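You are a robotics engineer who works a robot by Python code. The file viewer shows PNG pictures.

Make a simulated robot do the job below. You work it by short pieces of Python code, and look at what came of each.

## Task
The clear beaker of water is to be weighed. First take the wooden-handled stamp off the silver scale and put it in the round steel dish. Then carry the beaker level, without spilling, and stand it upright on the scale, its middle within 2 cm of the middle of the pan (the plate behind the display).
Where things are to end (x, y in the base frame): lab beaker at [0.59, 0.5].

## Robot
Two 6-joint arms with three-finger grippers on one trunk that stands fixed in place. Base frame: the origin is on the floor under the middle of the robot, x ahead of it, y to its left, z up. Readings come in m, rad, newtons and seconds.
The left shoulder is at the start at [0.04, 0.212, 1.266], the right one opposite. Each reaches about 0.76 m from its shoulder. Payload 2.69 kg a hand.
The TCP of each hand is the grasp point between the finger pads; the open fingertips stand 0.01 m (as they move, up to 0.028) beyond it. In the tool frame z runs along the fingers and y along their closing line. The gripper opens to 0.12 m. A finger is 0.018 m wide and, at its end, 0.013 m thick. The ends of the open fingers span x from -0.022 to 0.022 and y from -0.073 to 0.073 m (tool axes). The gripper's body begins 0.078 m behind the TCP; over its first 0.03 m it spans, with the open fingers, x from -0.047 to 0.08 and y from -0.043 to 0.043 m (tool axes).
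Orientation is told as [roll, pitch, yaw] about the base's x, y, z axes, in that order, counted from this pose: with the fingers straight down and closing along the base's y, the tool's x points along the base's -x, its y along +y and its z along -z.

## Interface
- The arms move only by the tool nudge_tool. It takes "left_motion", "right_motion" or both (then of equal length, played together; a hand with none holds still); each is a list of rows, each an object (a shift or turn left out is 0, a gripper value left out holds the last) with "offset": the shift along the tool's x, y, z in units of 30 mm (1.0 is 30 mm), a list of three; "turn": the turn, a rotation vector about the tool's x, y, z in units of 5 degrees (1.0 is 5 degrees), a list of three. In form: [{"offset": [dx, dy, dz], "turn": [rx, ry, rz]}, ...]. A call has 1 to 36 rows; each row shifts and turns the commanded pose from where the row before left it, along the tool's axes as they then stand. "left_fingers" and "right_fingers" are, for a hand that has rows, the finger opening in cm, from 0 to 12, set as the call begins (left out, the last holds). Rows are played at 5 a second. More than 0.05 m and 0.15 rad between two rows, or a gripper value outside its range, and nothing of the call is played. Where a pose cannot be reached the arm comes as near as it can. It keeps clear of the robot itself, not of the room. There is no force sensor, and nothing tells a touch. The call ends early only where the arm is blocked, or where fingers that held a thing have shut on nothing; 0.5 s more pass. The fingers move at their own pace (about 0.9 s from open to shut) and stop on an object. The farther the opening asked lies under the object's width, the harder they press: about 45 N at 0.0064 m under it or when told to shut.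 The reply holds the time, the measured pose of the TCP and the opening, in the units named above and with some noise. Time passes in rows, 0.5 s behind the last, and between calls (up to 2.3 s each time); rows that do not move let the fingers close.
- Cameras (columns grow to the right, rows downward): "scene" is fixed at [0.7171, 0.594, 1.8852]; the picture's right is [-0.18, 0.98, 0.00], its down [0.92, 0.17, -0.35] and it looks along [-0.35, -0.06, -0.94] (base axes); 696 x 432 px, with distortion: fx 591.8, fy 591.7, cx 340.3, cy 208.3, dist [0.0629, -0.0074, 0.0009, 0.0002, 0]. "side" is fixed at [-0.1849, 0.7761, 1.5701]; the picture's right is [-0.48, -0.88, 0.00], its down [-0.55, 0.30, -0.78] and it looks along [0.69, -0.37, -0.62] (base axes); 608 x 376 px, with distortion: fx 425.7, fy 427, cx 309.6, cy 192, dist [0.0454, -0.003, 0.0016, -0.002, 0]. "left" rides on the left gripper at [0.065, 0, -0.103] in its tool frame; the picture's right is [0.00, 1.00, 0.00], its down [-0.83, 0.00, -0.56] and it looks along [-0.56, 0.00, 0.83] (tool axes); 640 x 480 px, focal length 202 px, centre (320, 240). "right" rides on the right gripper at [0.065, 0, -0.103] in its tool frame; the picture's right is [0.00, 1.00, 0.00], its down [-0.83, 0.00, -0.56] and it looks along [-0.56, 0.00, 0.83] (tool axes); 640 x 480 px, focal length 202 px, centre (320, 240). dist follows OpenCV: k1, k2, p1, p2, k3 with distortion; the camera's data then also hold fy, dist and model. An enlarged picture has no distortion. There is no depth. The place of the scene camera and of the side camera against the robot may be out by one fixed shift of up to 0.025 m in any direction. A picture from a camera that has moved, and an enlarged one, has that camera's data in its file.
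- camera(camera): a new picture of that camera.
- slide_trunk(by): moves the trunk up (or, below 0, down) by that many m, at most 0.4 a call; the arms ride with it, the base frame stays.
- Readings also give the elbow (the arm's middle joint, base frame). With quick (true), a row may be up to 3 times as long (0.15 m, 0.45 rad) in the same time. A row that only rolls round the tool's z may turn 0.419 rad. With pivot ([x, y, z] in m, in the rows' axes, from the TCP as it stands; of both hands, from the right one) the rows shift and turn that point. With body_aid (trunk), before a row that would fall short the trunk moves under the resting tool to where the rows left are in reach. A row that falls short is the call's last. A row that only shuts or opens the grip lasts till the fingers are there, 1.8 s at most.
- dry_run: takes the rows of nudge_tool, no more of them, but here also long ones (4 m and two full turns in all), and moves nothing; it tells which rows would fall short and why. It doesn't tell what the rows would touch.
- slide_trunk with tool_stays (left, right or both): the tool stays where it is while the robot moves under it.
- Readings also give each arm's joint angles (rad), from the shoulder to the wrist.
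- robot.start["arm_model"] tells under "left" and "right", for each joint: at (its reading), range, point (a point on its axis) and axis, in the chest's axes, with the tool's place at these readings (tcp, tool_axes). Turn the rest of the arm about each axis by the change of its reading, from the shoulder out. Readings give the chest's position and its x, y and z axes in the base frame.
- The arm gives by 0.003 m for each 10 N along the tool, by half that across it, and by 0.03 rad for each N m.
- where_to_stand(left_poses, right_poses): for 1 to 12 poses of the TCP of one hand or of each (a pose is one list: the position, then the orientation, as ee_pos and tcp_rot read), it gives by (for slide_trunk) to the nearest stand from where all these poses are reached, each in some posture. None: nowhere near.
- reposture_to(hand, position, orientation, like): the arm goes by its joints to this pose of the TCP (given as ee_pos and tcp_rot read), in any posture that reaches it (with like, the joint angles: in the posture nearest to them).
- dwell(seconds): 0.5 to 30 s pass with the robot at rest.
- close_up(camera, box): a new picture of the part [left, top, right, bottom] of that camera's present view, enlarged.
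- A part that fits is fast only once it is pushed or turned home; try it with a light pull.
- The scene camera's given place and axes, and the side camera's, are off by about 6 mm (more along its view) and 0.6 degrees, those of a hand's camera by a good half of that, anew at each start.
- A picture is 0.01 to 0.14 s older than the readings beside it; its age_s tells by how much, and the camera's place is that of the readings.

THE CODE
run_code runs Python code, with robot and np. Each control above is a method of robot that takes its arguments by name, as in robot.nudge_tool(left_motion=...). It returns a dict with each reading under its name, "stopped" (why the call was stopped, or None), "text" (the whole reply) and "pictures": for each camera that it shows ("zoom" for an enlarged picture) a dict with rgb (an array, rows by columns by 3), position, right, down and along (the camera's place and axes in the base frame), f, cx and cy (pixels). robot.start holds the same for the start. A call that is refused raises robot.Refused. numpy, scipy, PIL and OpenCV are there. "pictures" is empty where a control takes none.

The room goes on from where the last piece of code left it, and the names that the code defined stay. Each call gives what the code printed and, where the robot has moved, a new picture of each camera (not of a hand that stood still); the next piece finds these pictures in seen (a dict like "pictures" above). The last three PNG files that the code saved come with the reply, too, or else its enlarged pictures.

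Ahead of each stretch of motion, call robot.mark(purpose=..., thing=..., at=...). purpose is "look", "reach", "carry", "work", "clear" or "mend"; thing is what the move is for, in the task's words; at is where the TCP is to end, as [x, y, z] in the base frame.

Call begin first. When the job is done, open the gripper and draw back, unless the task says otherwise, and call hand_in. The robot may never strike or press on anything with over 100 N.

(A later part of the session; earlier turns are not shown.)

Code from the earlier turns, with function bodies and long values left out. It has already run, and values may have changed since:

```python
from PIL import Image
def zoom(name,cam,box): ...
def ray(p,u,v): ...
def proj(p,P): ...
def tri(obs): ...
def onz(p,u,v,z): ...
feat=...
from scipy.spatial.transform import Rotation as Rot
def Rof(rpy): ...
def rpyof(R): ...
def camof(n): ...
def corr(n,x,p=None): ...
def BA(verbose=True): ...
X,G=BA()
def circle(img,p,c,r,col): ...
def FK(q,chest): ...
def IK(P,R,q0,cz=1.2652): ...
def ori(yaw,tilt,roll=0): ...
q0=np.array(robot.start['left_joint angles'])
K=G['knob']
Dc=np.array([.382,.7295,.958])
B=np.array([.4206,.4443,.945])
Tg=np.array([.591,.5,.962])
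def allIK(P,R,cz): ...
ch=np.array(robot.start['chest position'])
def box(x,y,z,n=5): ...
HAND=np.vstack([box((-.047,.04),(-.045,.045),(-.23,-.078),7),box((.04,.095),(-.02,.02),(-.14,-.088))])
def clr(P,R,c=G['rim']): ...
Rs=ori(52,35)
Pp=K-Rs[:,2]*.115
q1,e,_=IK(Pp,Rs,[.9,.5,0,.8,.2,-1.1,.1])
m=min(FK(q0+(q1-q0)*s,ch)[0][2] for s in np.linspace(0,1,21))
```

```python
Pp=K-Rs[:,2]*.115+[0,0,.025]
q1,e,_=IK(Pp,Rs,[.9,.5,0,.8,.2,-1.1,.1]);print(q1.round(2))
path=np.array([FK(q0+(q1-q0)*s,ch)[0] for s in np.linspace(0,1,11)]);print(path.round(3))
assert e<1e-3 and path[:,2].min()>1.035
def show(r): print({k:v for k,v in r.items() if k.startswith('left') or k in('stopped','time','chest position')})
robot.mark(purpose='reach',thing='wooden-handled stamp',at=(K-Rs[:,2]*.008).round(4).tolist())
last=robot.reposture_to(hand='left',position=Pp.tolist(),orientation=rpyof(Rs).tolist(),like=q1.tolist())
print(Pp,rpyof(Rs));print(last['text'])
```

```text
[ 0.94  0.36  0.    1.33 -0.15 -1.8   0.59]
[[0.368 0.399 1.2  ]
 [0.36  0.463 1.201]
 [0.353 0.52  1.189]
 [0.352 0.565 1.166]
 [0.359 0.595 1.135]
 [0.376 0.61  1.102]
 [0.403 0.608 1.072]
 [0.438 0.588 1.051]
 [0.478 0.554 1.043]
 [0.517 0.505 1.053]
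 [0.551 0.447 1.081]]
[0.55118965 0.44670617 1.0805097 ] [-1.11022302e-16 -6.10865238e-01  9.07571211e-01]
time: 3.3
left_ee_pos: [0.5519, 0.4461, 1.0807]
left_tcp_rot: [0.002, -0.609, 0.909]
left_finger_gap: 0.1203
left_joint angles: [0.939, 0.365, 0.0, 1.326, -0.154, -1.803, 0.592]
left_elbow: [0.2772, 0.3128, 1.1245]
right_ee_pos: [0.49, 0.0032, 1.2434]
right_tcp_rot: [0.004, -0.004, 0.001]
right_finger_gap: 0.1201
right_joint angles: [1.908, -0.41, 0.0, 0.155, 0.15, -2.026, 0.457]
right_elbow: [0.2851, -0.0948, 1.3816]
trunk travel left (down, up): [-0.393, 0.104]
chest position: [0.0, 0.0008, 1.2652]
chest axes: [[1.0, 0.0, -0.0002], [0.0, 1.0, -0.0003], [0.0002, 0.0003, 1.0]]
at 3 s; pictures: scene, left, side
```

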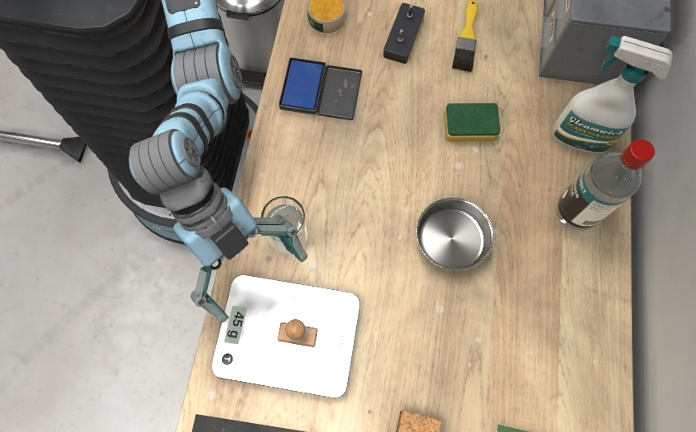

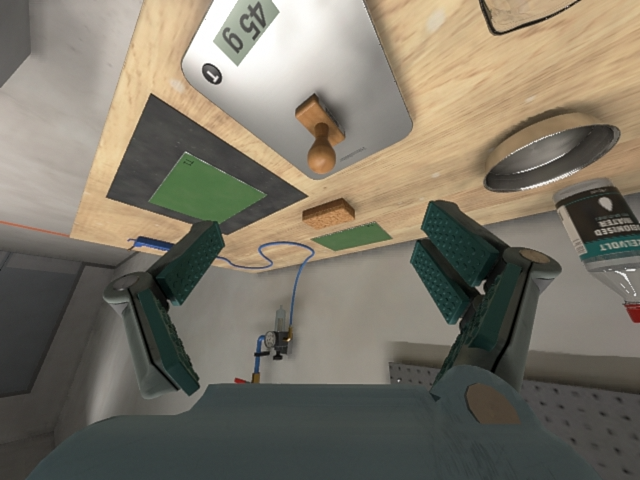

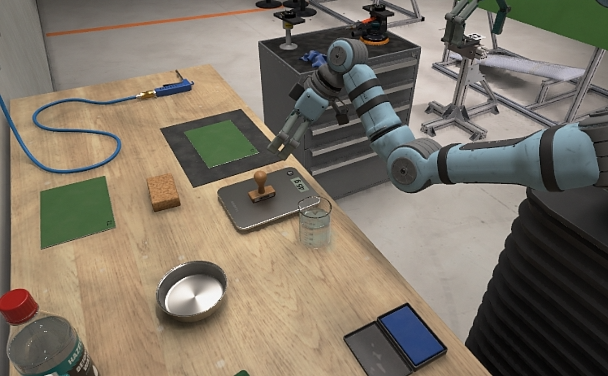

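```python
zoom('l3','left',[180,0,420,180])
for n in feat: print(n,proj(corr('l3',X),G[n]).round(1))
```

```text
l3 540.1 373.3 640.0 (480, 640, 3)
T [ 91.1 209. ]
knob [379.5 431.1]
d1 [199.8 -45.9]
d2 [268.2  50.2]
d3 [157.2 188.8]
d4 [ 93.9 125. ]
dishc [934.2 405. ]
spout [818.2 113.4]
at 3 s; pictures: l3.png
```

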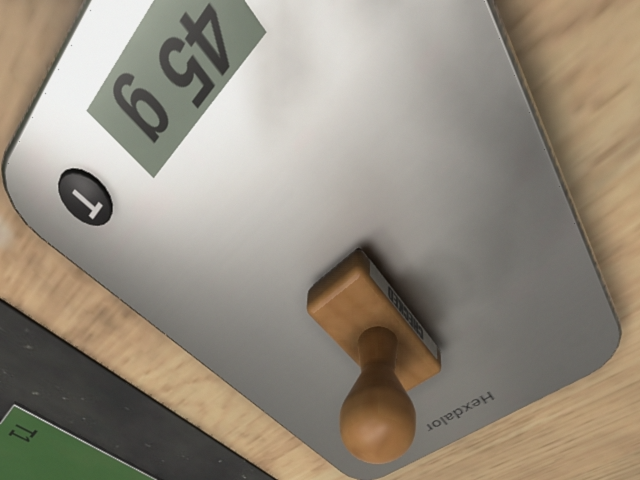

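```python
feat['T']['l3']=(85.5,198);feat['knob']['l3']=(378,424);feat['d2']['l3']=(266,32);feat['d3']['l3']=(154,177.5);feat['d4']['l3']=(87,111)
X,G=BA()
print('spot2',tri([(corr('sc1',X),61,228),(corr('sd1',X),510,158)]))
print('spot3',tri([(corr('sc0',X),631,245),(corr('sd1',X),262,57)]))
```

```text
cost 29.03067696269449 153
[[-1.1  0.3  2.3 -0.3  0.6  8.6]
 [-1.1 -0.3 -1.  -7.5 -3.6 -0.5]
 [-3.  -2.2  3.4 -0.  -2.6 -5.5]
 [ 1.1  1.9  0.3 -0.3 -1.5  6. ]] [ 9.1 -1.2 -5.7]
T [0.6487 0.3915 0.8989] [0.0012 0.0012 0.0024]
knob [0.5922 0.4958 0.961 ] [0.0011 0.0014 0.0022]
d1 [0.5639 0.3795 0.8981] [0.001  0.0011 0.0024]
d2 [0.5635 0.4035 0.8981] [0.0009 0.0011 0.0024]
d3 [0.6234 0.4034 0.8982] [0.0011 0.0012 0.0024]
d4 [0.6232 0.3798 0.8983] [0.0011 0.0012 0.0024]
dishc [0.3837 0.7259 0.8937] [0.0007 0.0018 0.0024]
spout [0.4505 0.4669 0.9749] [0.0009 0.0013 0.0021]
rim [0.4216 0.442  0.974  0.0348] [0.0008 0.0011 0.002  0.0002]
dish [0.3836 0.726  0.9235 0.065 ] [0.0007 0.0018 0.0022 0.0003]
spot2 (array([0.3929, 0.6384, 0.8808]), [array([ 0.1,  0.4, -0. ]), array([-0.1, -0.4,  0. ])])
spot3 (array([0.5076, 0.7211, 0.8811]), [array([0.1, 0.7, 0.1]), array([-0.1, -0.7, -0.1])])
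at 3 s; pictures: none, as the robot has not moved
```

```python
from scipy.spatial.transform import Slerp
from scipy.interpolate import BSpline
cmd=[Pp.copy(),Rs.copy()]
def curve(pts,n,R1=None,rspan=(0,1),start=None,ease='cos'):
    P0,Ra=cmd if start is None else start
    C=np.array([P0]+[np.array(p,float) for p in pts]);k=min(2,len(C)-1)
    t=np.r_[[0]*k,np.linspace(0,1,len(C)-k+1),[1]*k];D=BSpline(t,C,k)(np.linspace(0,1,600))
    L=np.r_[0,np.cumsum(np.linalg.norm(np.diff(D,axis=0),axis=1))];L/=L[-1]
    u=np.arange(1,n+1)/n;s=(1-np.cos(np.pi*u))/2 if ease=='cos' else u**3*(10-15*u+6*u*u)
    Ps=np.array([np.interp(s,L,D[:,i]) for i in range(3)]).T
    sl=Slerp([0,1],Rot.from_matrix([Ra,Ra if R1 is None else R1]))
    w=np.clip((s-rspan[0])/(rspan[1]-rspan[0]),0,1)
    return list(zip(Ps,sl(w).as_matrix()))
def rows(poses,start=None):
    P,R=cmd if start is None else start;out=[]
    for p,r in poses:
        out.append(dict(offset=(R.T@(p-P)/.03).tolist(),turn=(np.degrees(Rot.from_matrix(R.T@r).as_rotvec())/5).tolist()));P,R=p,r
    return out
def play(poses,fingers=None):
    global last
    kw={} if fingers is None else dict(left_fingers=fingers)
    last=robot.nudge_tool(left_motion=rows(poses),**kw);cmd[:]=[poses[-1][0].copy(),poses[-1][1].copy()]
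    show(last);print('err mm',((np.array(last['left_ee_pos'])-cmd[0])*1000).round(1),'deg',np.degrees(Rot.from_matrix(Rof(last['left_tcp_rot'])@cmd[1].T).as_rotvec()).round(2))
    if last['stopped']: print(last['text'])
    return last
K=G['knob'];Pg=K-Rs[:,2]*.008
ps=curve([Pg-Rs[:,2]*.06,Pg],8)
d=robot.dry_run(left_motion=rows(ps));print(d['text'])
print([clr(*p)[0] for p in ps])
assert all(IK(*p,last['left_joint angles'])[1]<1e-3 for p in ps)
robot.mark(purpose='reach',thing='wooden-handled stamp',at=Pg.round(4).tolist())
play(ps,6.5);
```

```text
every row is in reach
[np.float64(0.13), np.float64(0.118), np.float64(0.1), np.float64(0.08), np.float64(0.062), np.float64(0.051), np.float64(0.047), np.float64(0.046)]
{'stopped': None, 'time': 5.3, 'left_ee_pos': [0.5902, 0.4939, 0.9668], 'left_tcp_rot': [-0.006, -0.611, 0.913], 'left_finger_gap': 0.0654, 'left_joint angles': [0.981, 0.379, 0.0, 0.717, -0.152, -1.23, 0.661], 'left_elbow': [0.2826, 0.3199, 1.1365], "left joints allow a turn about the tool's z of": [3.665, -2.269], 'chest position': [0.0002, 0.0007, 1.2652]}
err mm [ 0.8  1.7 -0.7] deg [-0.17 -0.23  0.11]
at 5 s; pictures: scene, left, side
```

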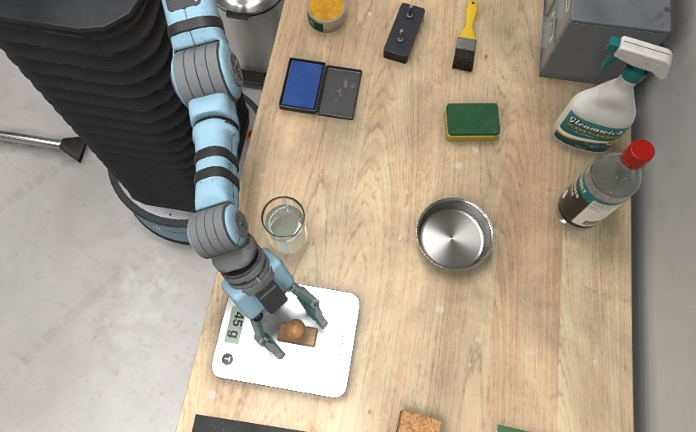

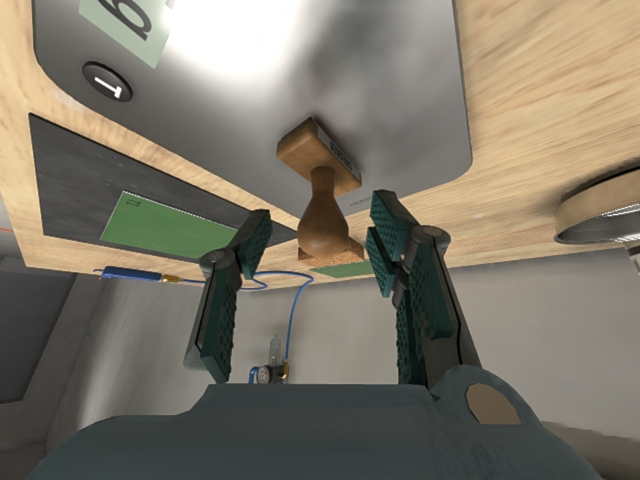

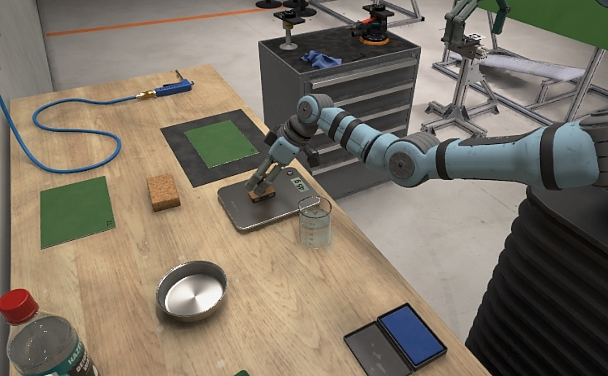

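```python
zoom('l4','left',[230,155,410,290])
zoom('sd2','side',[212,150,313,213])
zoom('sc2','scene',[236,294,352,366])
for n in('l4','sd2','sc2'): print(proj(corr(n,X),G['knob']),proj(corr(n,X),last['left_ee_pos']))
print(proj(corr('l',X,seen['left']),G['T']),proj(corr('l',X,seen['left']),G['d3']))
```

```text
l4 720.2 320.0 302.2 (480, 640, 3)
sd2 2556.8 585.7 251.7 (378, 608, 3)
sc2 3562.1 625.5 -512.2 (434, 696, 3)
[336.23936169 263.42634923] [338.79068345 288.73256644]
[289.75340131 160.05510512] [295.1984238 149.4318495]
[355.28773785 208.03493074] [347.66416075 195.2584994 ]
[111.09078361  77.38305977] [155.96202621  62.15722119]
at 5 s; pictures: l4.png, sd2.png, sc2.png
```

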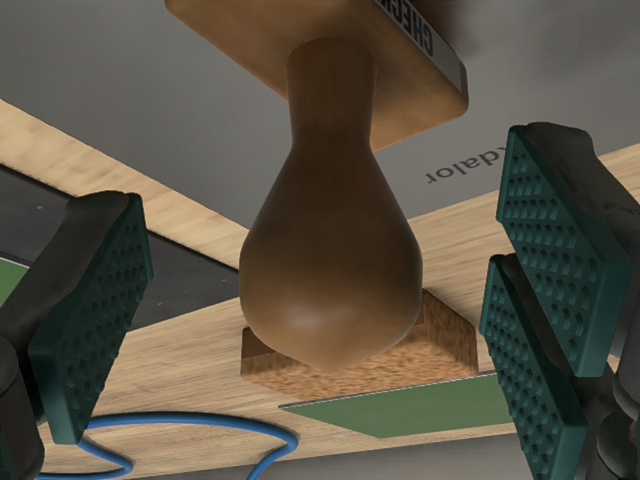

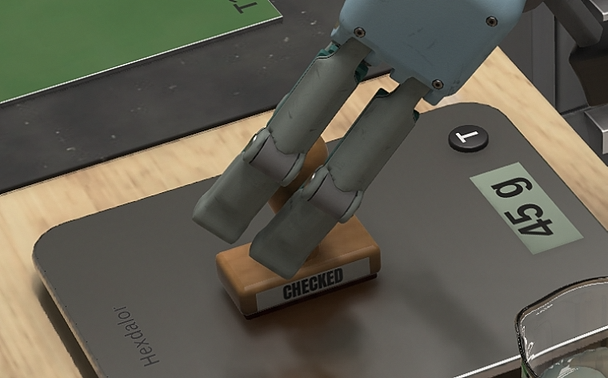

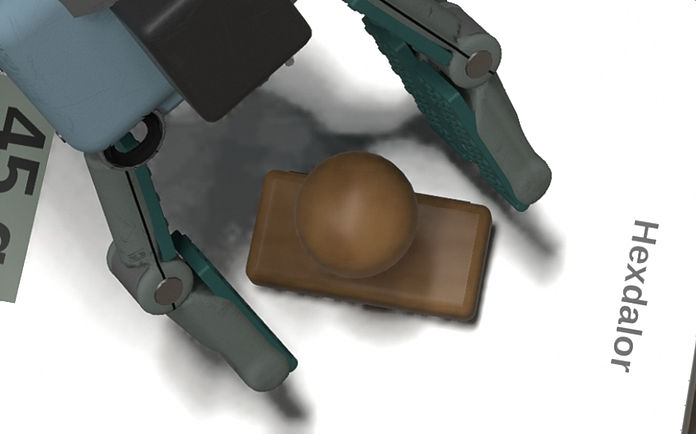

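```python
def grip(cm,n=1): return play([(cmd[0].copy(),cmd[1].copy())]*n,cm)
grip(2.4)
zoom('l5','left',[200,90,440,270]);
```

```text
{'stopped': None, 'time': 6.5, 'left_ee_pos': [0.5901, 0.4936, 0.9668], 'left_tcp_rot': [-0.004, -0.611, 0.913], 'left_finger_gap': 0.0293, 'left_joint angles': [0.979, 0.377, 0.0, 0.721, -0.152, -1.232, 0.661], 'left_elbow': [0.2826, 0.3199, 1.1365], "left joints allow a turn about the tool's z of": [3.665, -2.269], 'chest position': [0.0002, 0.0008, 1.2652]}
err mm [ 0.7  1.4 -0.7] deg [-0.11 -0.15  0.18]
l5 540.1 320.0 400.0 (480, 640, 3)
at 7 s; pictures: scene, left, side, l5.png
```

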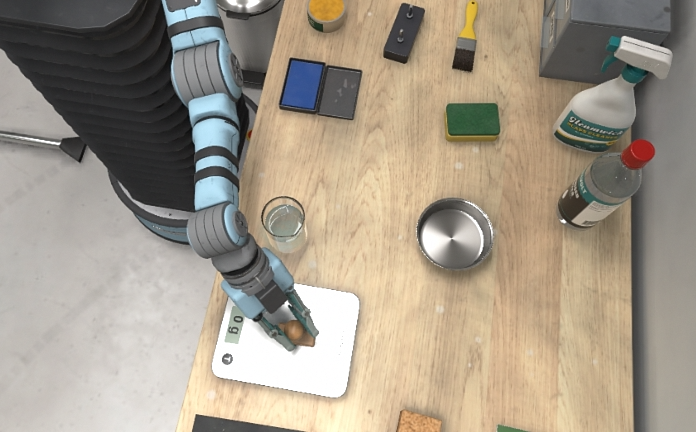

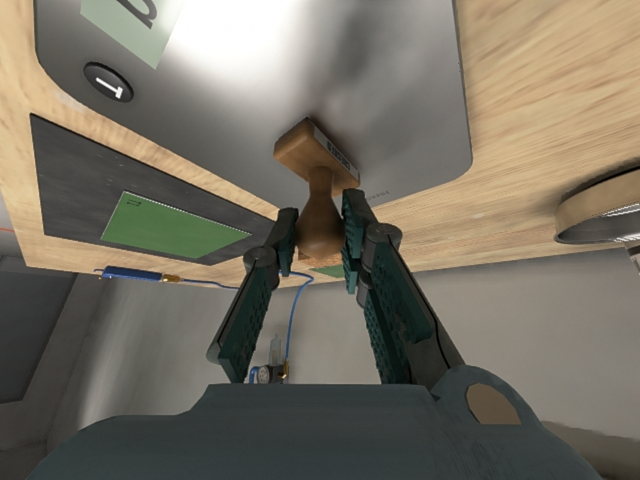

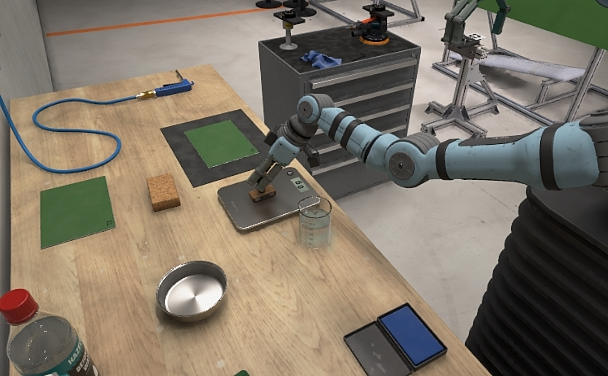

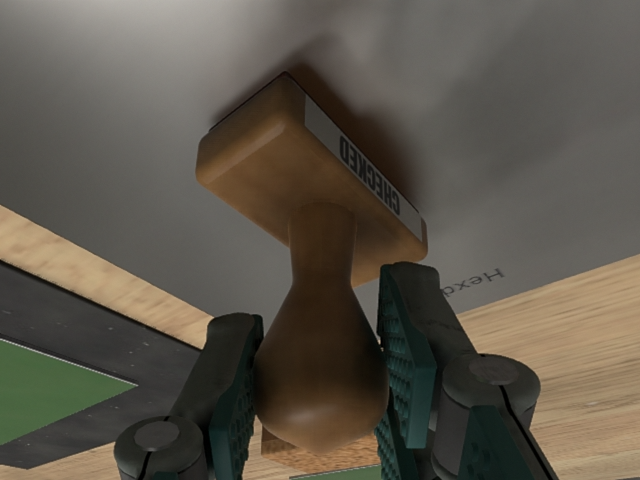

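```python
Pd=Pg+np.r_[G['dish'][:2]-K[:2],G['dishc'][2]-G['d1'][2]+.0005]
ps=curve([Pg+[0,0,.085],(Pg+Pd)/2+[0,0,.10],Pd+[0,0,.10],Pd],22)
d=robot.dry_run(left_motion=rows(ps));print(d['text'])
for p in ps: print(p[0].round(3),clr(*p)[0])
assert 'every row' in d['text'] and min(clr(*p)[0] for p in ps)>.04
robot.mark(purpose='carry',thing='wooden-handled stamp',at=Pd.round(4).tolist())
play(ps)
zoom('l6','left',[200,70,440,250]);zoom('sd3','side',[135,235,255,325]);zoom('sc3','scene',[400,190,520,280]);
```

```text
every row is in reach
[0.589 0.492 0.97 ] 0.046
[0.589 0.492 0.976] 0.048
[0.589 0.493 0.987] 0.053
[0.587 0.495 1.002] 0.061
[0.582 0.5   1.019] 0.071
[0.574 0.509 1.037] 0.083
[0.56  0.525 1.051] 0.094
[0.542 0.544 1.058] 0.101
[0.523 0.565 1.061] 0.104
[0.503 0.588 1.063] 0.106
[0.482 0.611 1.064] 0.108
[0.461 0.634 1.065] 0.115
[0.441 0.656 1.065] 0.127
[0.421 0.678 1.063] 0.143
[0.404 0.697 1.053] 0.154
[0.392 0.71  1.036] 0.158
[0.386 0.717 1.016] 0.158
[0.383 0.72  0.998] 0.157
[0.381 0.722 0.983] 0.155
[0.381 0.722 0.972] 0.154
[0.381 0.722 0.966] 0.153
[0.381 0.722 0.964] 0.152
{'stopped': None, 'time': 11.4, 'left_ee_pos': [0.3819, 0.7237, 0.9632], 'left_tcp_rot': [-0.004, -0.611, 0.913], 'left_finger_gap': 0.0293, 'left_joint angles': [0.375, 1.098, 0.0, 0.916, 0.757, -1.03, 0.396], 'left_elbow': [0.1146, 0.4732, 1.1518], "left joints allow a turn about the tool's z of": [3.316, -2.618], 'chest position': [0.0001, 0.0009, 1.2652]}
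err mm [ 1.1  1.4 -0.5] deg [-0.11 -0.15  0.18]
l6 540.1 320.0 453.3 (480, 640, 3)
sd3 1799.5 783.4 -179.0 (378, 608, 3)
sc3 2859.8 -227.8 88.3 (434, 696, 3)
at 11 s; pictures: scene, left, side, l6.png, sd3.png, sc3.png
```

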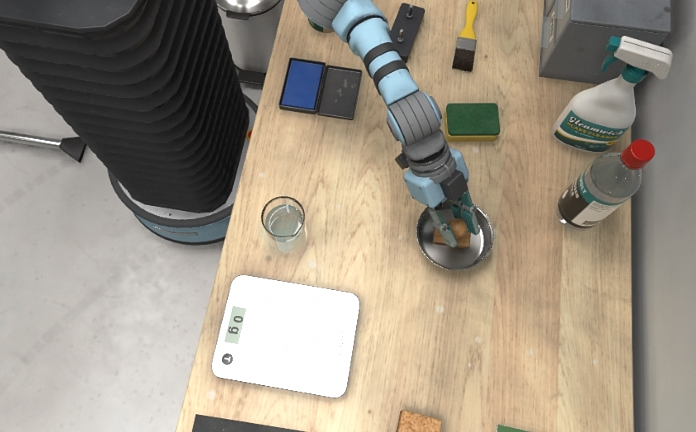

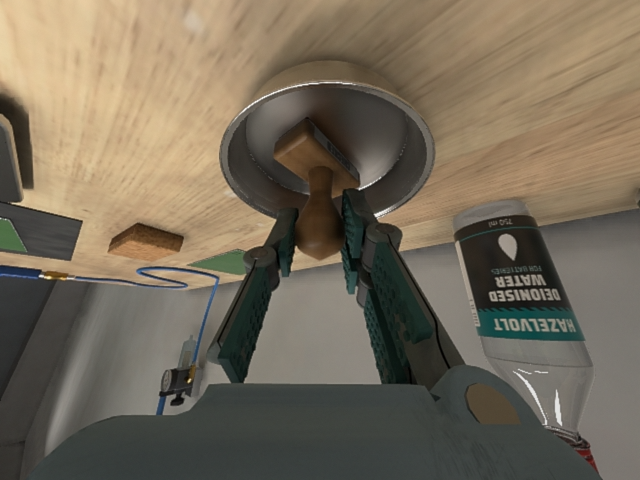

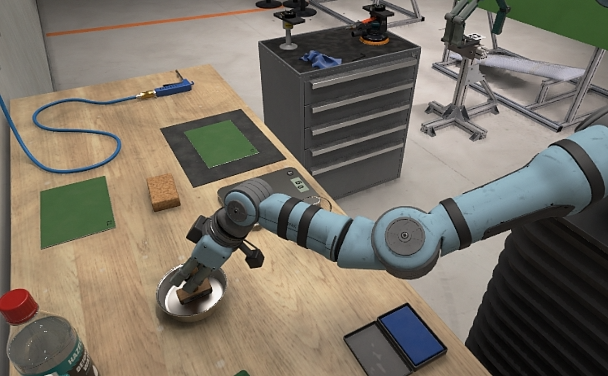

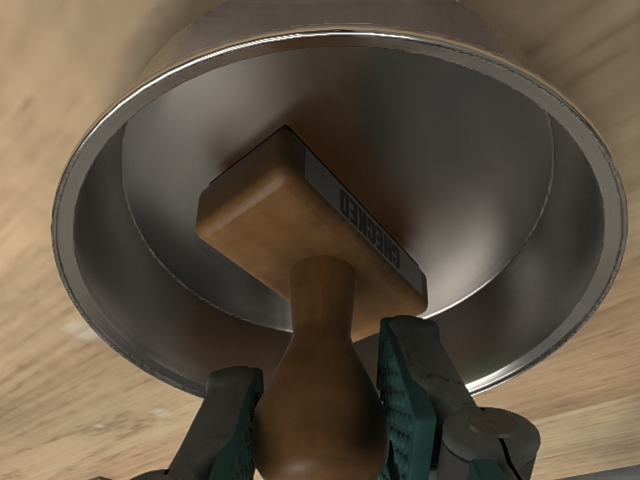

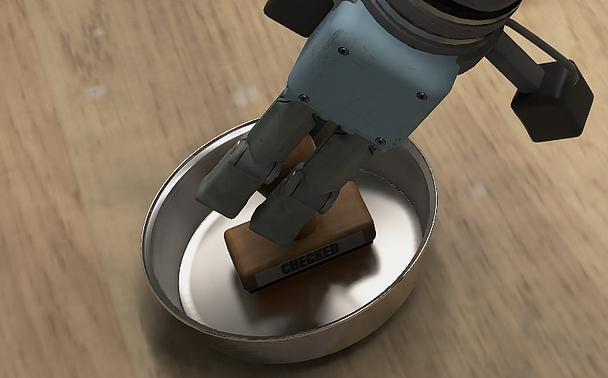

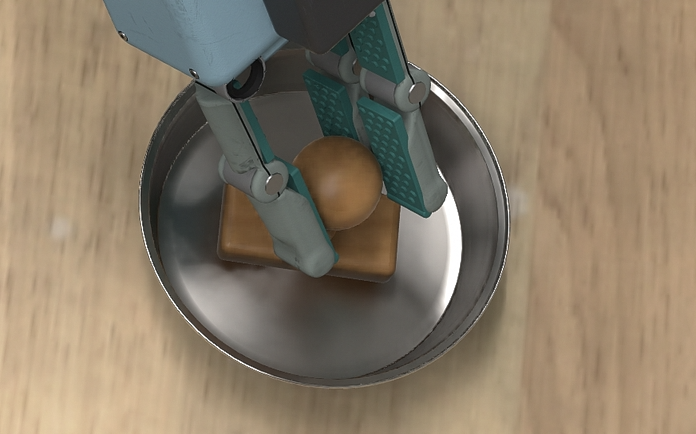

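```python
def ontool(p,u,v,y):
    o,d=ray(p,u,v);P=np.array(last['left_ee_pos']);R=Rof(last['left_tcp_rot']);o=R.T@(o-P);d=R.T@d
    return (o+d*(y-o[1])/d[1]).round(3)
for uv in[(548,141),(580,136),(594,100),(511,108)]: print(uv,ontool(corr('sd3',X),*uv,.015))
robot.mark(purpose='clear',thing='wooden-handled stamp',at=(Pd-Rs[:,2]*.07).round(4).tolist())
grip(6.5)
FING=np.vstack([box((-.026,.026),(.058,.08),(-.04,.018),4),box((-.012,.012),(-.08,-.058),(-.04,.018),4),box((-.026,.026),(.035,.06),(-.07,-.04),3),box((-.012,.012),(-.06,-.035),(-.07,-.04),3)])
def fclr(P,R,c,r):
    W=FING@R.T+P;dr=np.maximum(np.linalg.norm(W[:,:2]-c[:2],axis=1)-r,0);dz=np.maximum(W[:,2]-c[2],0);return np.hypot(dr,dz).min().round(3)
Rb=ori(33,53);Bc=np.r_[G['rim'][:2],.939];Pb=Bc-Rb[:,2]*.007;Pbp=Pb-Rb[:,2]*.085+[0,0,.02]
pa=curve([Pd-Rs[:,2]*.11,Pbp+[-.02,.09,.06],Pbp-Rb[:,2]*.03+[0,0,.02],Pbp],20,Rb,(.15,.9))
q=last['left_joint angles']
for p in pa+curve([Pb],4,start=pa[-1]):
    q,e,pts=IK(*p,q);print(p[0].round(3),q.round(2),round(e,4),pts[3].round(2),*clr(*p),fclr(*p,G['rim'],.036),fclr(*p,np.r_[G['dish'][:2],.975],.016))
print(robot.dry_run(left_motion=rows(pa))['text'])
```

```text
(548, 141) [ 0.075  0.015 -0.116]
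(580, 136) [ 0.083  0.015 -0.128]
(594, 100) [ 0.076  0.015 -0.151]
(511, 108) [ 0.054  0.015 -0.122]
{'stopped': None, 'time': 12.1, 'left_ee_pos': [0.3818, 0.7236, 0.9635], 'left_tcp_rot': [-0.004, -0.611, 0.913], 'left_finger_gap': 0.0651, 'left_joint angles': [0.374, 1.1, 0.0, 0.916, 0.757, -1.03, 0.396], 'left_elbow': [0.1118, 0.4722, 1.1502], "left joints allow a turn about the tool's z of": [3.316, -2.618], 'chest position': [0.0001, 0.0008, 1.2652]}
err mm [ 1.   1.3 -0.2] deg [-0.11 -0.15  0.18]
[0.38  0.721 0.966] [ 0.36  1.11  0.    0.94  0.76 -1.04  0.41] 0.0 [0.11 0.47 1.15] 0.152 0.983 0.169 0.038
[0.377 0.718 0.972] [ 0.31  1.14  0.    0.99  0.79 -1.05  0.45] 0.0 [0.1  0.48 1.16] 0.152 0.989 0.166 0.042
[0.373 0.712 0.981] [ 0.23  1.19  0.    1.08  0.84 -1.06  0.53] 0.0 [0.09 0.48 1.17] 0.152 0.999 0.162 0.041
[0.368 0.703 0.994] [ 0.11  1.28  0.    1.19  0.91 -1.05  0.64] 0.0 [0.08 0.49 1.18] 0.15 1.012 0.157 0.042
[0.361 0.69  1.009] [-0.13  1.46  0.    1.32  1.06 -0.95  0.82] 0.0 [0.06 0.5  1.23] 0.15 1.027 0.151 0.049
[0.355 0.673 1.025] [-0.24  1.57  0.    1.39  1.11 -0.93  0.93] 0.0137 [0.07 0.51 1.26] 0.151 1.04 0.143 0.062
[0.349 0.652 1.041] [-0.18  1.57  0.    1.49  1.05 -1.05  0.98] 0.0288 [0.07 0.51 1.26] 0.15 1.052 0.13 0.078
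[0.344 0.626 1.053] [-0.14  1.57  0.    1.63  0.98 -1.18  1.09] 0.041 [0.07 0.51 1.26] 0.149 1.06 0.113 0.097
[0.341 0.597 1.062] [-0.13  1.57  0.    1.81  0.88 -1.29  1.23] 0.048 [0.07 0.51 1.26] 0.146 1.065 0.095 0.117
[0.341 0.565 1.066] [-0.15  1.57  0.    2.    0.78 -1.37  1.38] 0.049 [0.07 0.51 1.26] 0.142 1.064 0.08 0.134
[0.34  0.534 1.068] [-0.19  1.57  0.    2.17  0.67 -1.44  1.52] 0.0455 [0.07 0.51 1.26] 0.142 1.062 0.074 0.153
[0.34  0.503 1.069] [-0.24  1.57  0.    2.32  0.58 -1.49  1.62] 0.0384 [0.07 0.51 1.26] 0.144 1.059 0.075 0.174
[0.34  0.473 1.068] [-0.29  1.57  0.    2.44  0.49 -1.52  1.7 ] 0.0289 [0.07 0.51 1.26] 0.149 1.054 0.074 0.195
[0.34  0.447 1.065] [-0.35  1.57  0.    2.51  0.41 -1.52  1.75] 0.0182 [0.07 0.51 1.26] 0.155 1.047 0.074 0.215
[0.341 0.423 1.058] [-0.39  1.57  0.    2.51  0.36 -1.45  1.75] 0.0166 [0.07 0.51 1.25] 0.16 1.038 0.075 0.231
[0.344 0.407 1.047] [-0.25  1.2   0.    2.51  0.26 -1.56  1.39] 0.0187 [0.04 0.49 1.16] 0.158 1.025 0.075 0.241
[0.35  0.4   1.034] [-0.21  0.98  0.    2.51  0.14 -1.62  1.19] 0.0116 [0.03 0.46 1.1 ] 0.148 1.011 0.07 0.242
[0.356 0.4   1.023] [-0.22  0.92  0.    2.51  0.09 -1.61  1.15] 0.0024 [0.03 0.45 1.09] 0.138 1.0 0.062 0.238
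[0.359 0.401 1.016] [-0.23  0.9   0.    2.5   0.07 -1.58  1.13] 0.0 [0.03 0.44 1.08] 0.131 0.994 0.057 0.235
[0.36  0.402 1.014] [-0.23  0.89  0.    2.49  0.06 -1.57  1.12] 0.0 [0.02 0.44 1.08] 0.129 0.991 0.055 0.233
[0.368 0.407 1.004] [-0.22  0.86  0.    2.43  0.05 -1.52  1.09] 0.0 [0.02 0.43 1.07] 0.115 0.981 0.045 0.225
[0.388 0.42  0.979] [-0.2   0.78  0.    2.28  0.02 -1.39  1.02] 0.0 [0.03 0.42 1.06] 0.081 0.956 0.025 0.207
[0.409 0.433 0.954] [-0.15  0.71  0.    2.12 -0.   -1.27  0.95] 0.0 [0.03 0.4  1.04] 0.046 0.931 0.022 0.193
[0.417 0.439 0.943] [-0.13  0.69  0.    2.06 -0.01 -1.22  0.93] 0.0 [0.04 0.4  1.04] 0.032 0.92 0.011 0.188
left hand would fall short: row 6, 7, 8, 9, 10, 11, 12, 13, 14, 15 (row 6: the arm can't take that pose from this posture; short by 0.021 m and 0.035 rad; another posture of the arm reaches the last pose; with body_aid the robot looks for a place from which the rows are in reach)
at 12 s; pictures: scene, left, side
```

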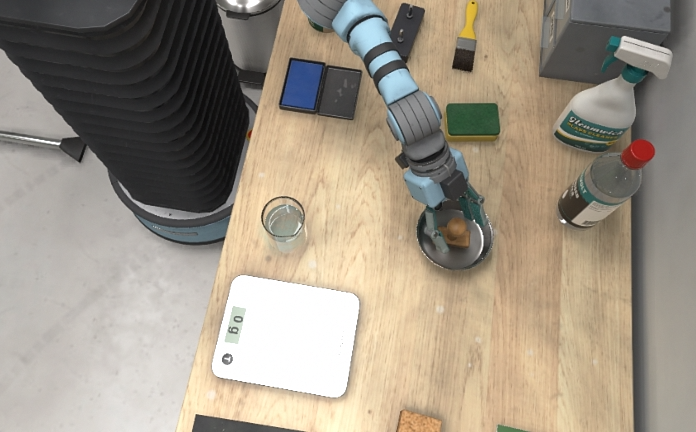

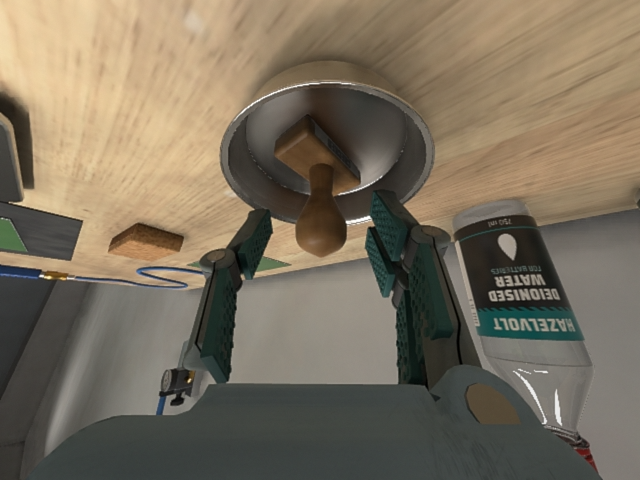

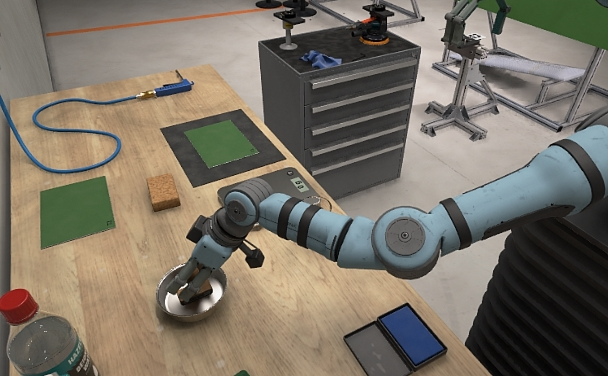

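```python
Rb=ori(42,52);Pb=Bc-Rb[:,2]*.007;Pbp=Pb-Rb[:,2]*.05+[0,0,.045]
def jcurve(wps,n):
    q=IK(*cmd,last['left_joint angles'])[0];Q=[q]
    for w in wps:
        q,e,_=IK(*w,q);assert e<1e-3,(w,e);Q.append(q)
    C=np.array(Q);k=2;t=np.r_[[0]*k,np.linspace(0,1,len(C)-k+1),[1]*k];sp=BSpline(t,C,k);uu=np.linspace(0,1,200)
    D=np.array([FK(sp(u),ch)[0] for u in uu]);L=np.r_[0,np.cumsum(np.linalg.norm(np.diff(D,axis=0),axis=1))];L/=L[-1]
    s=(1-np.cos(np.pi*np.arange(1,n+1)/n))/2
    o=[FK(sp(u),ch)[:2] for u in np.interp(s,L,uu)]
    o=[(p,Rot.from_matrix(r).as_matrix()) for p,r in o];o[-1]=wps[-1];return o
pa=jcurve([(Pd+[0,-.025,.085],Rs),(Pbp+[-.01,-.005,.06],Rb),(Pbp,Rb)],18)
q=last['left_joint angles']
Tc=np.array([.5915,.498,.939+.0171]);Pt=Tc-Rb[:,2]*.007
pc=curve([Pb+[0,0,.06],Pt+[0,0,.045],Pt],10,start=(Pb,Rb))
for p in pa+curve([Pb],4,start=pa[-1])+pc:
    q,e,pts=IK(*p,q);print(p[0].round(3),q.round(2),round(e,4),pts[3].round(2),*clr(*p),fclr(*p,G['rim'],.036),fclr(*p,np.r_[G['dish'][:2],.975],.016))
print(robot.dry_run(left_motion=rows(pa+curve([Pb],4,start=pa[-1])+pc))['text'])
```

```text
Traceback (most recent call last):
  File "code20", line 12, in <module>
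    pa=jcurve([(Pd+[0,-.025,.085],Rs),(Pbp+[-.01,-.005,.06],Rb),(Pbp,Rb)],18)
  File "code20", line 6, in jcurve
    q,e,_=IK(*w,q);assert e<1e-3,(w,e);Q.append(q)
                          ^^^^^^
AssertionError: ((array([0.37820616, 0.40689679, 1.0790927 ]), array([[-0.45752564, -0.66913061,  0.58560611],
       [-0.41195794,  0.74314483,  0.52728211],
       [-0.78801075,  0.        , -0.61566148]])), np.float64(0.0010788863023063287))
at 12 s; pictures: none, as the robot has not moved
```

```python
Rb=ori(42,50);Pb=Bc-Rb[:,2]*.007;Pbp=Pb-Rb[:,2]*.04+[0,0,.05]
pa=jcurve([(Pd+[0,-.025,.085],Rs),(Pbp+[0,0,.05],ori(43,46)),(Pbp,Rb)],18)
q=last['left_joint angles']
Tc=np.array([.5915,.498,.939+.0171]);Pt=Tc-Rb[:,2]*.007
pc=curve([Pb+[0,0,.06],Pt+[0,0,.045],Pt],10,start=(Pb,Rb))
for p in pa+curve([Pb],4,start=pa[-1])+pc:
    q,e,pts=IK(*p,q);print(p[0].round(3),q.round(2),round(e,4),pts[3].round(2),*clr(*p),fclr(*p,G['rim'],.036),fclr(*p,np.r_[G['dish'][:2],.975],.016))
print(robot.dry_run(left_motion=rows(pa+curve([Pb],4,start=pa[-1])+pc))['text'])
```

```text
Traceback (most recent call last):
  File "code21", line 3, in <module>
    pa=jcurve([(Pd+[0,-.025,.085],Rs),(Pbp+[0,0,.05],ori(43,46)),(Pbp,Rb)],18)
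  File "code20", line 6, in jcurve
    q,e,_=IK(*w,q);assert e<1e-3,(w,e);Q.append(q)
                          ^^^^^^
AssertionError: ((array([0.39482946, 0.41786044, 1.06921102]), array([[-0.50804097, -0.68199836,  0.52609183],
       [-0.47375587,  0.7313537 ,  0.49058856],
       [-0.7193398 ,  0.        , -0.69465837]])), np.float64(0.0010500532943340047))
at 12 s; pictures: none, as the robot has not moved
```

```python
q=IK(*cmd,last['left_joint angles'])[0]
for w in [(Pd+[0,-.025,.085],Rs),(Pbp+[0,0,.05],ori(43,46)),(Pbp,Rb)]:
    q,e,_=IK(*w,q);print(q.round(3),e,IK(*w,[.2,.6,0,2,0,-1.5,.8])[:2])
```

```text
[ 0.278  1.3    0.     1.226  0.889 -1.229  0.6  ] 1.975475522233791e-09 (array([ 0.27766465,  1.29953003,  0.        ,  1.22613176,  0.88863216,
       -1.22888877,  0.60043476]), np.float64(2.1651492072597106e-10))
[ 0.276  0.741  0.     2.348  0.209 -2.007  0.917] 0.0010500532943340047 (array([ 0.27600009,  0.7414587 ,  0.        ,  2.34793302,  0.20907642,
       -2.00713   ,  0.91749577]), np.float64(0.0010500532943623132))
[ 0.068  0.656  0.     2.316  0.009 -1.764  0.908] 3.7566431842313896e-13 (array([ 0.06761523,  0.65621233,  0.        ,  2.31637341,  0.00916531,
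       -1.76433982,  0.90828997]), np.float64(1.6124868336081267e-08))
at 12 s; pictures: none, as the robot has not moved
```

```python
Rb=ori(42,52);Pb=Bc-Rb[:,2]*.007;Pbp=Pb-Rb[:,2]*.045+[0,0,.04]
pa=jcurve([(Pd+[0,-.025,.085],Rs),(Pbp+[-.005,-.005,.04],Rb),(Pbp,Rb)],18)
q=last['left_joint angles']
Tc=np.array([.5915,.498,.939+.0171]);Pt=Tc-Rb[:,2]*.007
pc=curve([Pb+[0,0,.06],Pt+[0,0,.045],Pt],14,start=(Pb,Rb))
for p in pa+curve([Pb],4,start=pa[-1])+pc:
    q,e,pts=IK(*p,q);print(p[0].round(3),q.round(2),round(e,4),pts[3].round(2),*clr(*p),fclr(*p,G['rim'],.036),fclr(*p,np.r_[G['dish'][:2],.975],.016))
print(robot.dry_run(left_motion=rows(pa+curve([Pb],4,start=pa[-1])+pc))['text'])
```

```text
[0.381 0.722 0.966] [ 0.37  1.1   0.    0.92  0.76 -1.04  0.4 ] 0.0 [0.11 0.47 1.15] 0.153 0.984 0.17 0.037
[0.381 0.721 0.974] [ 0.37  1.12  0.    0.95  0.77 -1.05  0.42] 0.0 [0.11 0.48 1.16] 0.153 0.991 0.17 0.041
[0.383 0.716 0.986] [ 0.35  1.14  0.    1.01  0.78 -1.09  0.45] 0.0 [0.11 0.48 1.16] 0.151 1.003 0.168 0.036
[0.387 0.705 0.999] [ 0.33  1.17  0.    1.09  0.79 -1.14  0.49] 0.0 [0.1  0.48 1.17] 0.144 1.016 0.159 0.028
[0.393 0.685 1.007] [ 0.3   1.18  0.    1.2   0.77 -1.2   0.54] 0.0 [0.1  0.48 1.17] 0.132 1.025 0.142 0.022
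[0.399 0.661 1.009] [ 0.28  1.17  0.    1.31  0.74 -1.27  0.59] 0.0 [0.1  0.48 1.16] 0.116 1.027 0.119 0.025
[0.405 0.634 1.008] [ 0.26  1.14  0.    1.43  0.69 -1.34  0.63] 0.0 [0.1  0.48 1.15] 0.098 1.026 0.093 0.034
[0.41  0.604 1.006] [ 0.24  1.1   0.    1.55  0.63 -1.41  0.67] 0.0 [0.1  0.47 1.14] 0.078 1.022 0.065 0.048
[0.414 0.574 1.004] [ 0.22  1.06  0.    1.67  0.55 -1.47  0.7 ] 0.0 [0.1  0.47 1.13] 0.064 1.017 0.039 0.069
[0.417 0.543 1.004] [ 0.2   1.    0.    1.79  0.47 -1.54  0.73] 0.0 [0.1  0.46 1.12] 0.059 1.013 0.018 0.096
[0.418 0.514 1.006] [ 0.19  0.93  0.    1.91  0.38 -1.61  0.76] 0.0 [0.1  0.45 1.1 ] 0.059 1.01 0.007 0.125
[0.416 0.486 1.011] [ 0.17  0.87  0.    2.02  0.29 -1.66  0.79] 0.0 [0.1  0.44 1.08] 0.064 1.009 0.006 0.152
[0.412 0.462 1.017] [ 0.15  0.81  0.    2.13  0.2  -1.72  0.82] 0.0 [0.1  0.42 1.07] 0.077 1.009 0.015 0.177
[0.405 0.442 1.022] [ 0.12  0.75  0.    2.22  0.12 -1.75  0.84] 0.0 [0.09 0.41 1.06] 0.091 1.01 0.025 0.197
[0.398 0.426 1.025] [ 0.09  0.69  0.    2.3   0.04 -1.77  0.87] 0.0 [0.09 0.4  1.04] 0.102 1.008 0.036 0.214
[0.392 0.416 1.021] [ 0.05  0.64  0.    2.34 -0.04 -1.76  0.89] 0.0 [0.08 0.39 1.03] 0.107 1.001 0.039 0.223
[0.391 0.414 1.014] [ 0.02  0.62  0.    2.33 -0.07 -1.72  0.9 ] 0.0 [0.07 0.38 1.03] 0.104 0.993 0.037 0.222
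[0.391 0.415 1.011] [ 0.02  0.61  0.    2.33 -0.07 -1.71  0.9 ] 0.0 [0.07 0.38 1.03] 0.102 0.99 0.035 0.222
[0.395 0.418 1.001] [ 0.    0.6   0.    2.29 -0.08 -1.66  0.9 ] 0.0 [0.07 0.38 1.02] 0.092 0.98 0.029 0.216
[0.404 0.426 0.977] [-0.02  0.58  0.    2.19 -0.11 -1.54  0.91] 0.0 [0.06 0.37 1.02] 0.067 0.956 0.022 0.204
[0.414 0.435 0.953] [-0.03  0.56  0.    2.08 -0.13 -1.43  0.91] 0.0 [0.06 0.37 1.02] 0.043 0.933 0.019 0.196
[0.417 0.438 0.943] [-0.03  0.55  0.    2.04 -0.14 -1.39  0.91] 0.0 [0.06 0.36 1.01] 0.032 0.923 0.01 0.192
[0.418 0.438 0.946] [-0.02  0.55  0.    2.04 -0.14 -1.4   0.91] 0.0 [0.06 0.37 1.02] 0.034 0.926 0.012 0.192
[0.418 0.439 0.955] [-0.01  0.57  0.    2.06 -0.12 -1.43  0.91] 0.0 [0.07 0.37 1.02] 0.039 0.934 0.015 0.192
[0.422 0.44  0.968] [ 0.02  0.59  0.    2.08 -0.09 -1.47  0.9 ] 0.0 [0.07 0.37 1.02] 0.045 0.947 0.02 0.191
[0.432 0.443 0.983] [ 0.08  0.6   0.    2.07 -0.06 -1.51  0.87] 0.0 [0.09 0.38 1.03] 0.046 0.962 0.016 0.189
[0.45  0.449 0.995] [ 0.16  0.59  0.    2.01 -0.05 -1.52  0.83] 0.0 [0.11 0.38 1.03] 0.043 0.974 0.009 0.187
[0.472 0.456 1.002] [ 0.25  0.57  0.    1.92 -0.05 -1.49  0.77] 0.0 [0.13 0.37 1.03] 0.037 0.981 0.013 0.186
[0.497 0.464 1.004] [ 0.34  0.54  0.    1.8  -0.06 -1.45  0.72] 0.0 [0.15 0.36 1.04] 0.022 0.984 0.025 0.188
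[0.522 0.473 1.004] [ 0.43  0.5   0.    1.66 -0.08 -1.38  0.68] 0.0 [0.17 0.35 1.04] 0.009 0.983 0.036 0.192
[0.545 0.48  1.001] [ 0.51  0.47  0.    1.52 -0.1  -1.31  0.64] 0.0 [0.19 0.35 1.05] 0.006 0.98 0.046 0.197
[0.565 0.487 0.994] [ 0.58  0.45  0.    1.37 -0.12 -1.22  0.62] 0.0 [0.21 0.34 1.06] 0.006 0.974 0.052 0.204
[0.579 0.492 0.984] [ 0.63  0.42  0.    1.25 -0.15 -1.14  0.62] 0.0 [0.22 0.33 1.07] 0.012 0.963 0.054 0.209
[0.586 0.494 0.972] [ 0.65  0.41  0.    1.17 -0.17 -1.08  0.63] 0.0 [0.22 0.33 1.07] 0.014 0.951 0.054 0.212
[0.587 0.494 0.963] [ 0.65  0.4   0.    1.13 -0.18 -1.04  0.64] 0.0 [0.23 0.33 1.07] 0.014 0.943 0.053 0.212
[0.587 0.494 0.96 ] [ 0.65  0.4   0.    1.12 -0.18 -1.03  0.64] 0.0 [0.22 0.33 1.07] 0.014 0.94 0.053 0.213
every row is in reach
at 12 s; pictures: scene, side
```

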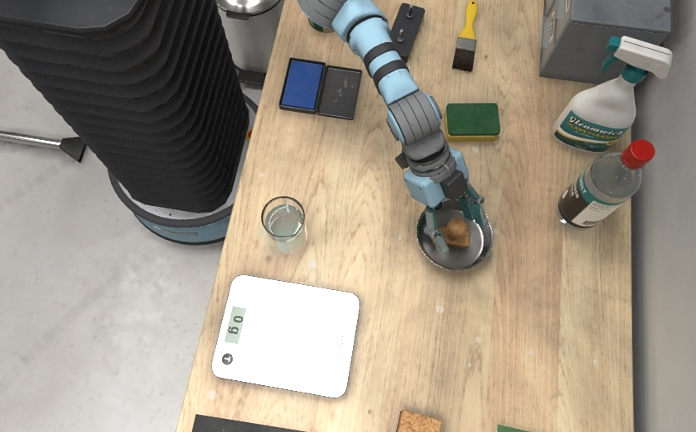

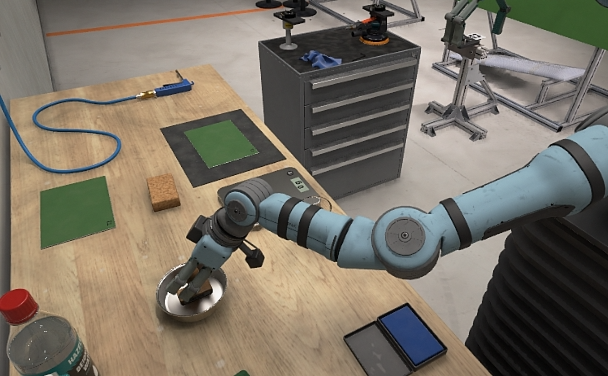

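```python
pa=jcurve([(Pd+[0,-.012,.085],Rs),(np.array([.405,.585,1.075]),ori(47,44)),(Pbp+[-.005,-.005,.05],Rb),(Pbp,Rb)],18)
q=last['left_joint angles'];ok=True
for p in pa:
    q,e,pts=IK(*p,q);a,b=fclr(*p,G['rim'],.036),fclr(*p,np.r_[G['dish'][:2],.975],.016);print(p[0].round(3),q.round(2),round(e,4),a,b);ok&=(a>.028 and b>.028 and e<1e-3)
t=robot.dry_run(left_motion=rows(pa))['text'];print(t)
assert ok and 'every row' in t
robot.mark(purpose='reach',thing='clear beaker of water',at=Pb.round(4).tolist())
play(pa,12)
zoom('l7','left',[170,70,470,295]);
```

```text
Traceback (most recent call last):
  File "code24", line 2, in <module>
    pa=jcurve([(Pd+[0,-.012,.085],Rs),(np.array([.405,.585,1.075]),ori(47,44)),(Pbp+[-.005,-.005,.05],Rb),(Pbp,Rb)],18)
  File "code20", line 6, in jcurve
    q,e,_=IK(*w,q);assert e<1e-3,(w,e);Q.append(q)
                          ^^^^^^
AssertionError: ((array([0.405, 0.585, 1.075]), array([[-0.49058856, -0.7313537 ,  0.47375587],
       [-0.52609183,  0.68199836,  0.50804097],
       [-0.69465837,  0.        , -0.7193398 ]])), np.float64(0.002273085294754555))
at 12 s; pictures: none, as the robot has not moved
```

```python
pa=jcurve([(Pd+[0,-.012,.085],Rs),(np.array([.43,.575,1.07]),ori(49,43)),(Pbp+[-.005,-.005,.05],Rb),(Pbp,Rb)],18)
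q=last['left_joint angles'];ok=True
for p in pa:
    q,e,pts=IK(*p,q);a,b=fclr(*p,G['rim'],.036),fclr(*p,np.r_[G['dish'][:2],.975],.016);print(p[0].round(3),q.round(2),round(e,4),a,b);ok&=(a>.028 and b>.028 and e<1e-3)
t=robot.dry_run(left_motion=rows(pa))['text'];print(t)
assert ok and 'every row' in t
robot.mark(purpose='reach',thing='clear beaker of water',at=Pb.round(4).tolist())
play(pa,12)
zoom('l7','left',[170,70,470,295]);
```

```text
[0.381 0.722 0.967] [ 0.38  1.1   0.    0.92  0.76 -1.04  0.39] 0.0 0.17 0.037
[0.382 0.722 0.976] [ 0.37  1.12  0.    0.95  0.77 -1.06  0.41] 0.0 0.171 0.041
[0.383 0.719 0.99 ] [ 0.37  1.14  0.    0.99  0.78 -1.1   0.43] 0.0 0.172 0.038
[0.387 0.713 1.009] [ 0.37  1.17  0.    1.06  0.79 -1.15  0.47] 0.0 0.171 0.035
[0.392 0.699 1.029] [ 0.36  1.2   0.    1.16  0.79 -1.22  0.53] 0.0 0.166 0.036
[0.401 0.677 1.044] [ 0.35  1.21  0.    1.28  0.77 -1.29  0.61] 0.0 0.155 0.047
[0.411 0.648 1.053] [ 0.34  1.2   0.    1.42  0.71 -1.37  0.7 ] 0.0 0.137 0.061
[0.421 0.616 1.056] [ 0.32  1.16  0.    1.56  0.64 -1.43  0.78] 0.0 0.116 0.076
[0.428 0.582 1.056] [ 0.3   1.11  0.    1.7   0.56 -1.5   0.85] 0.0 0.094 0.096
[0.43  0.547 1.055] [ 0.28  1.04  0.    1.84  0.47 -1.58  0.88] 0.0 0.074 0.121
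[0.428 0.514 1.053] [ 0.26  0.97  0.    1.97  0.38 -1.65  0.9 ] 0.0 0.059 0.147
[0.422 0.482 1.052] [ 0.23  0.9   0.    2.09  0.29 -1.72  0.9 ] 0.0 0.054 0.173
[0.414 0.455 1.051] [ 0.2   0.82  0.    2.21  0.2  -1.79  0.89] 0.0 0.053 0.196
[0.404 0.433 1.047] [ 0.16  0.74  0.    2.3   0.1  -1.82  0.89] 0.0 0.053 0.214
[0.395 0.418 1.037] [ 0.1   0.67  0.    2.35  0.01 -1.81  0.89] 0.0 0.046 0.224
[0.392 0.414 1.023] [ 0.05  0.63  0.    2.35 -0.05 -1.76  0.89] 0.0 0.039 0.225
[0.391 0.414 1.014] [ 0.02  0.62  0.    2.33 -0.07 -1.72  0.9 ] 0.0 0.037 0.223
[0.391 0.415 1.011] [ 0.02  0.61  0.    2.33 -0.07 -1.71  0.9 ] 0.0 0.035 0.222
every row is in reach
{'stopped': None, 'time': 16.0, 'left_ee_pos': [0.3921, 0.4145, 1.0098], 'left_tcp_rot': [0.009, -0.905, 0.727], 'left_finger_gap': 0.1199, 'left_joint angles': [0.017, 0.607, 0.0, 2.325, -0.077, -1.714, 0.888], 'left_elbow': [0.0706, 0.3806, 1.0256], "left joints allow a turn about the tool's z of": [3.84, -2.094], 'chest position': [0.0001, 0.0007, 1.2652]}
err mm [ 1.  -0.  -1.2] deg [0.14 0.32 0.06]
l7 432.1 320.0 362.7 (480, 640, 3)
at 16 s; pictures: scene, left, side, l7.png
```

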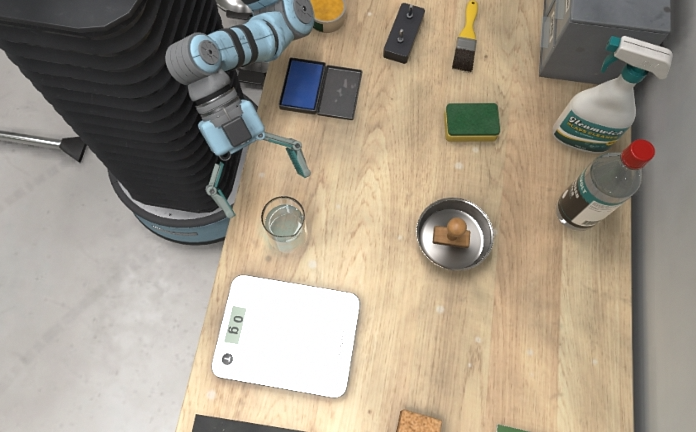

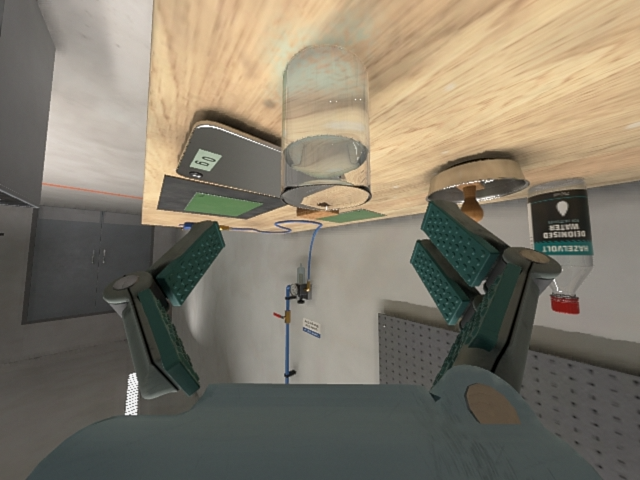

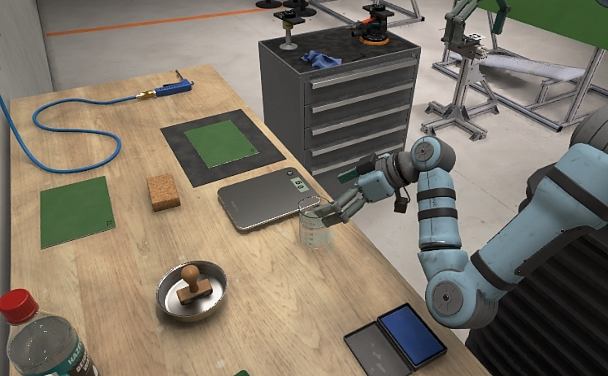

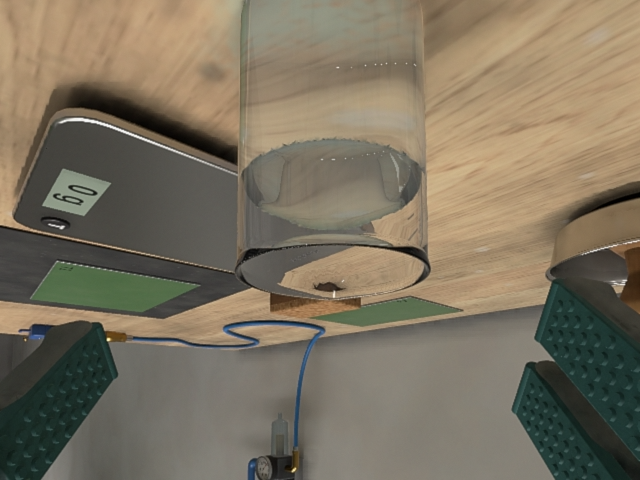

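```python
p=corr('l7',X);im=p['rgb'].copy();c=G['rim']
circle(im,p,c,c[3],(255,0,0));circle(im,p,[c[0],c[1],.943],.033,(0,255,0));Image.fromarray(im).save('o1.png')
a=np.linspace(0,2*np.pi,200);uv=proj(p,np.c_[c[0]+c[3]*np.cos(a),c[1]+c[3]*np.sin(a),np.full(200,c[2])]);print(uv.min(0),uv.max(0))
for n in('T','d1','d2','d3','d4'): print(n,proj(p,G[n]).round(1))
p=corr('l0',X)
for n,uv in dict(near=(300,153),far=(300,429),left=(71,280),right=(519,290)).items(): print(n,onz(p,*uv,G['d1'][2]).round(4))
```

```text
[234.58473757 235.48907646] [424.87251852 292.15777318]
T [ 55.8 221.8]
d1 [ 63.2 166.7]
d2 [111.2 181.3]
d3 [ 84.  214.2]
d4 [ 43.1 203.9]
near [0.5094 0.4728 0.8981]
far [0.6765 0.4889 0.8981]
left [0.5787 0.3677 0.8981]
right [0.5844 0.5874 0.8981]
at 16 s; pictures: o1.png
```

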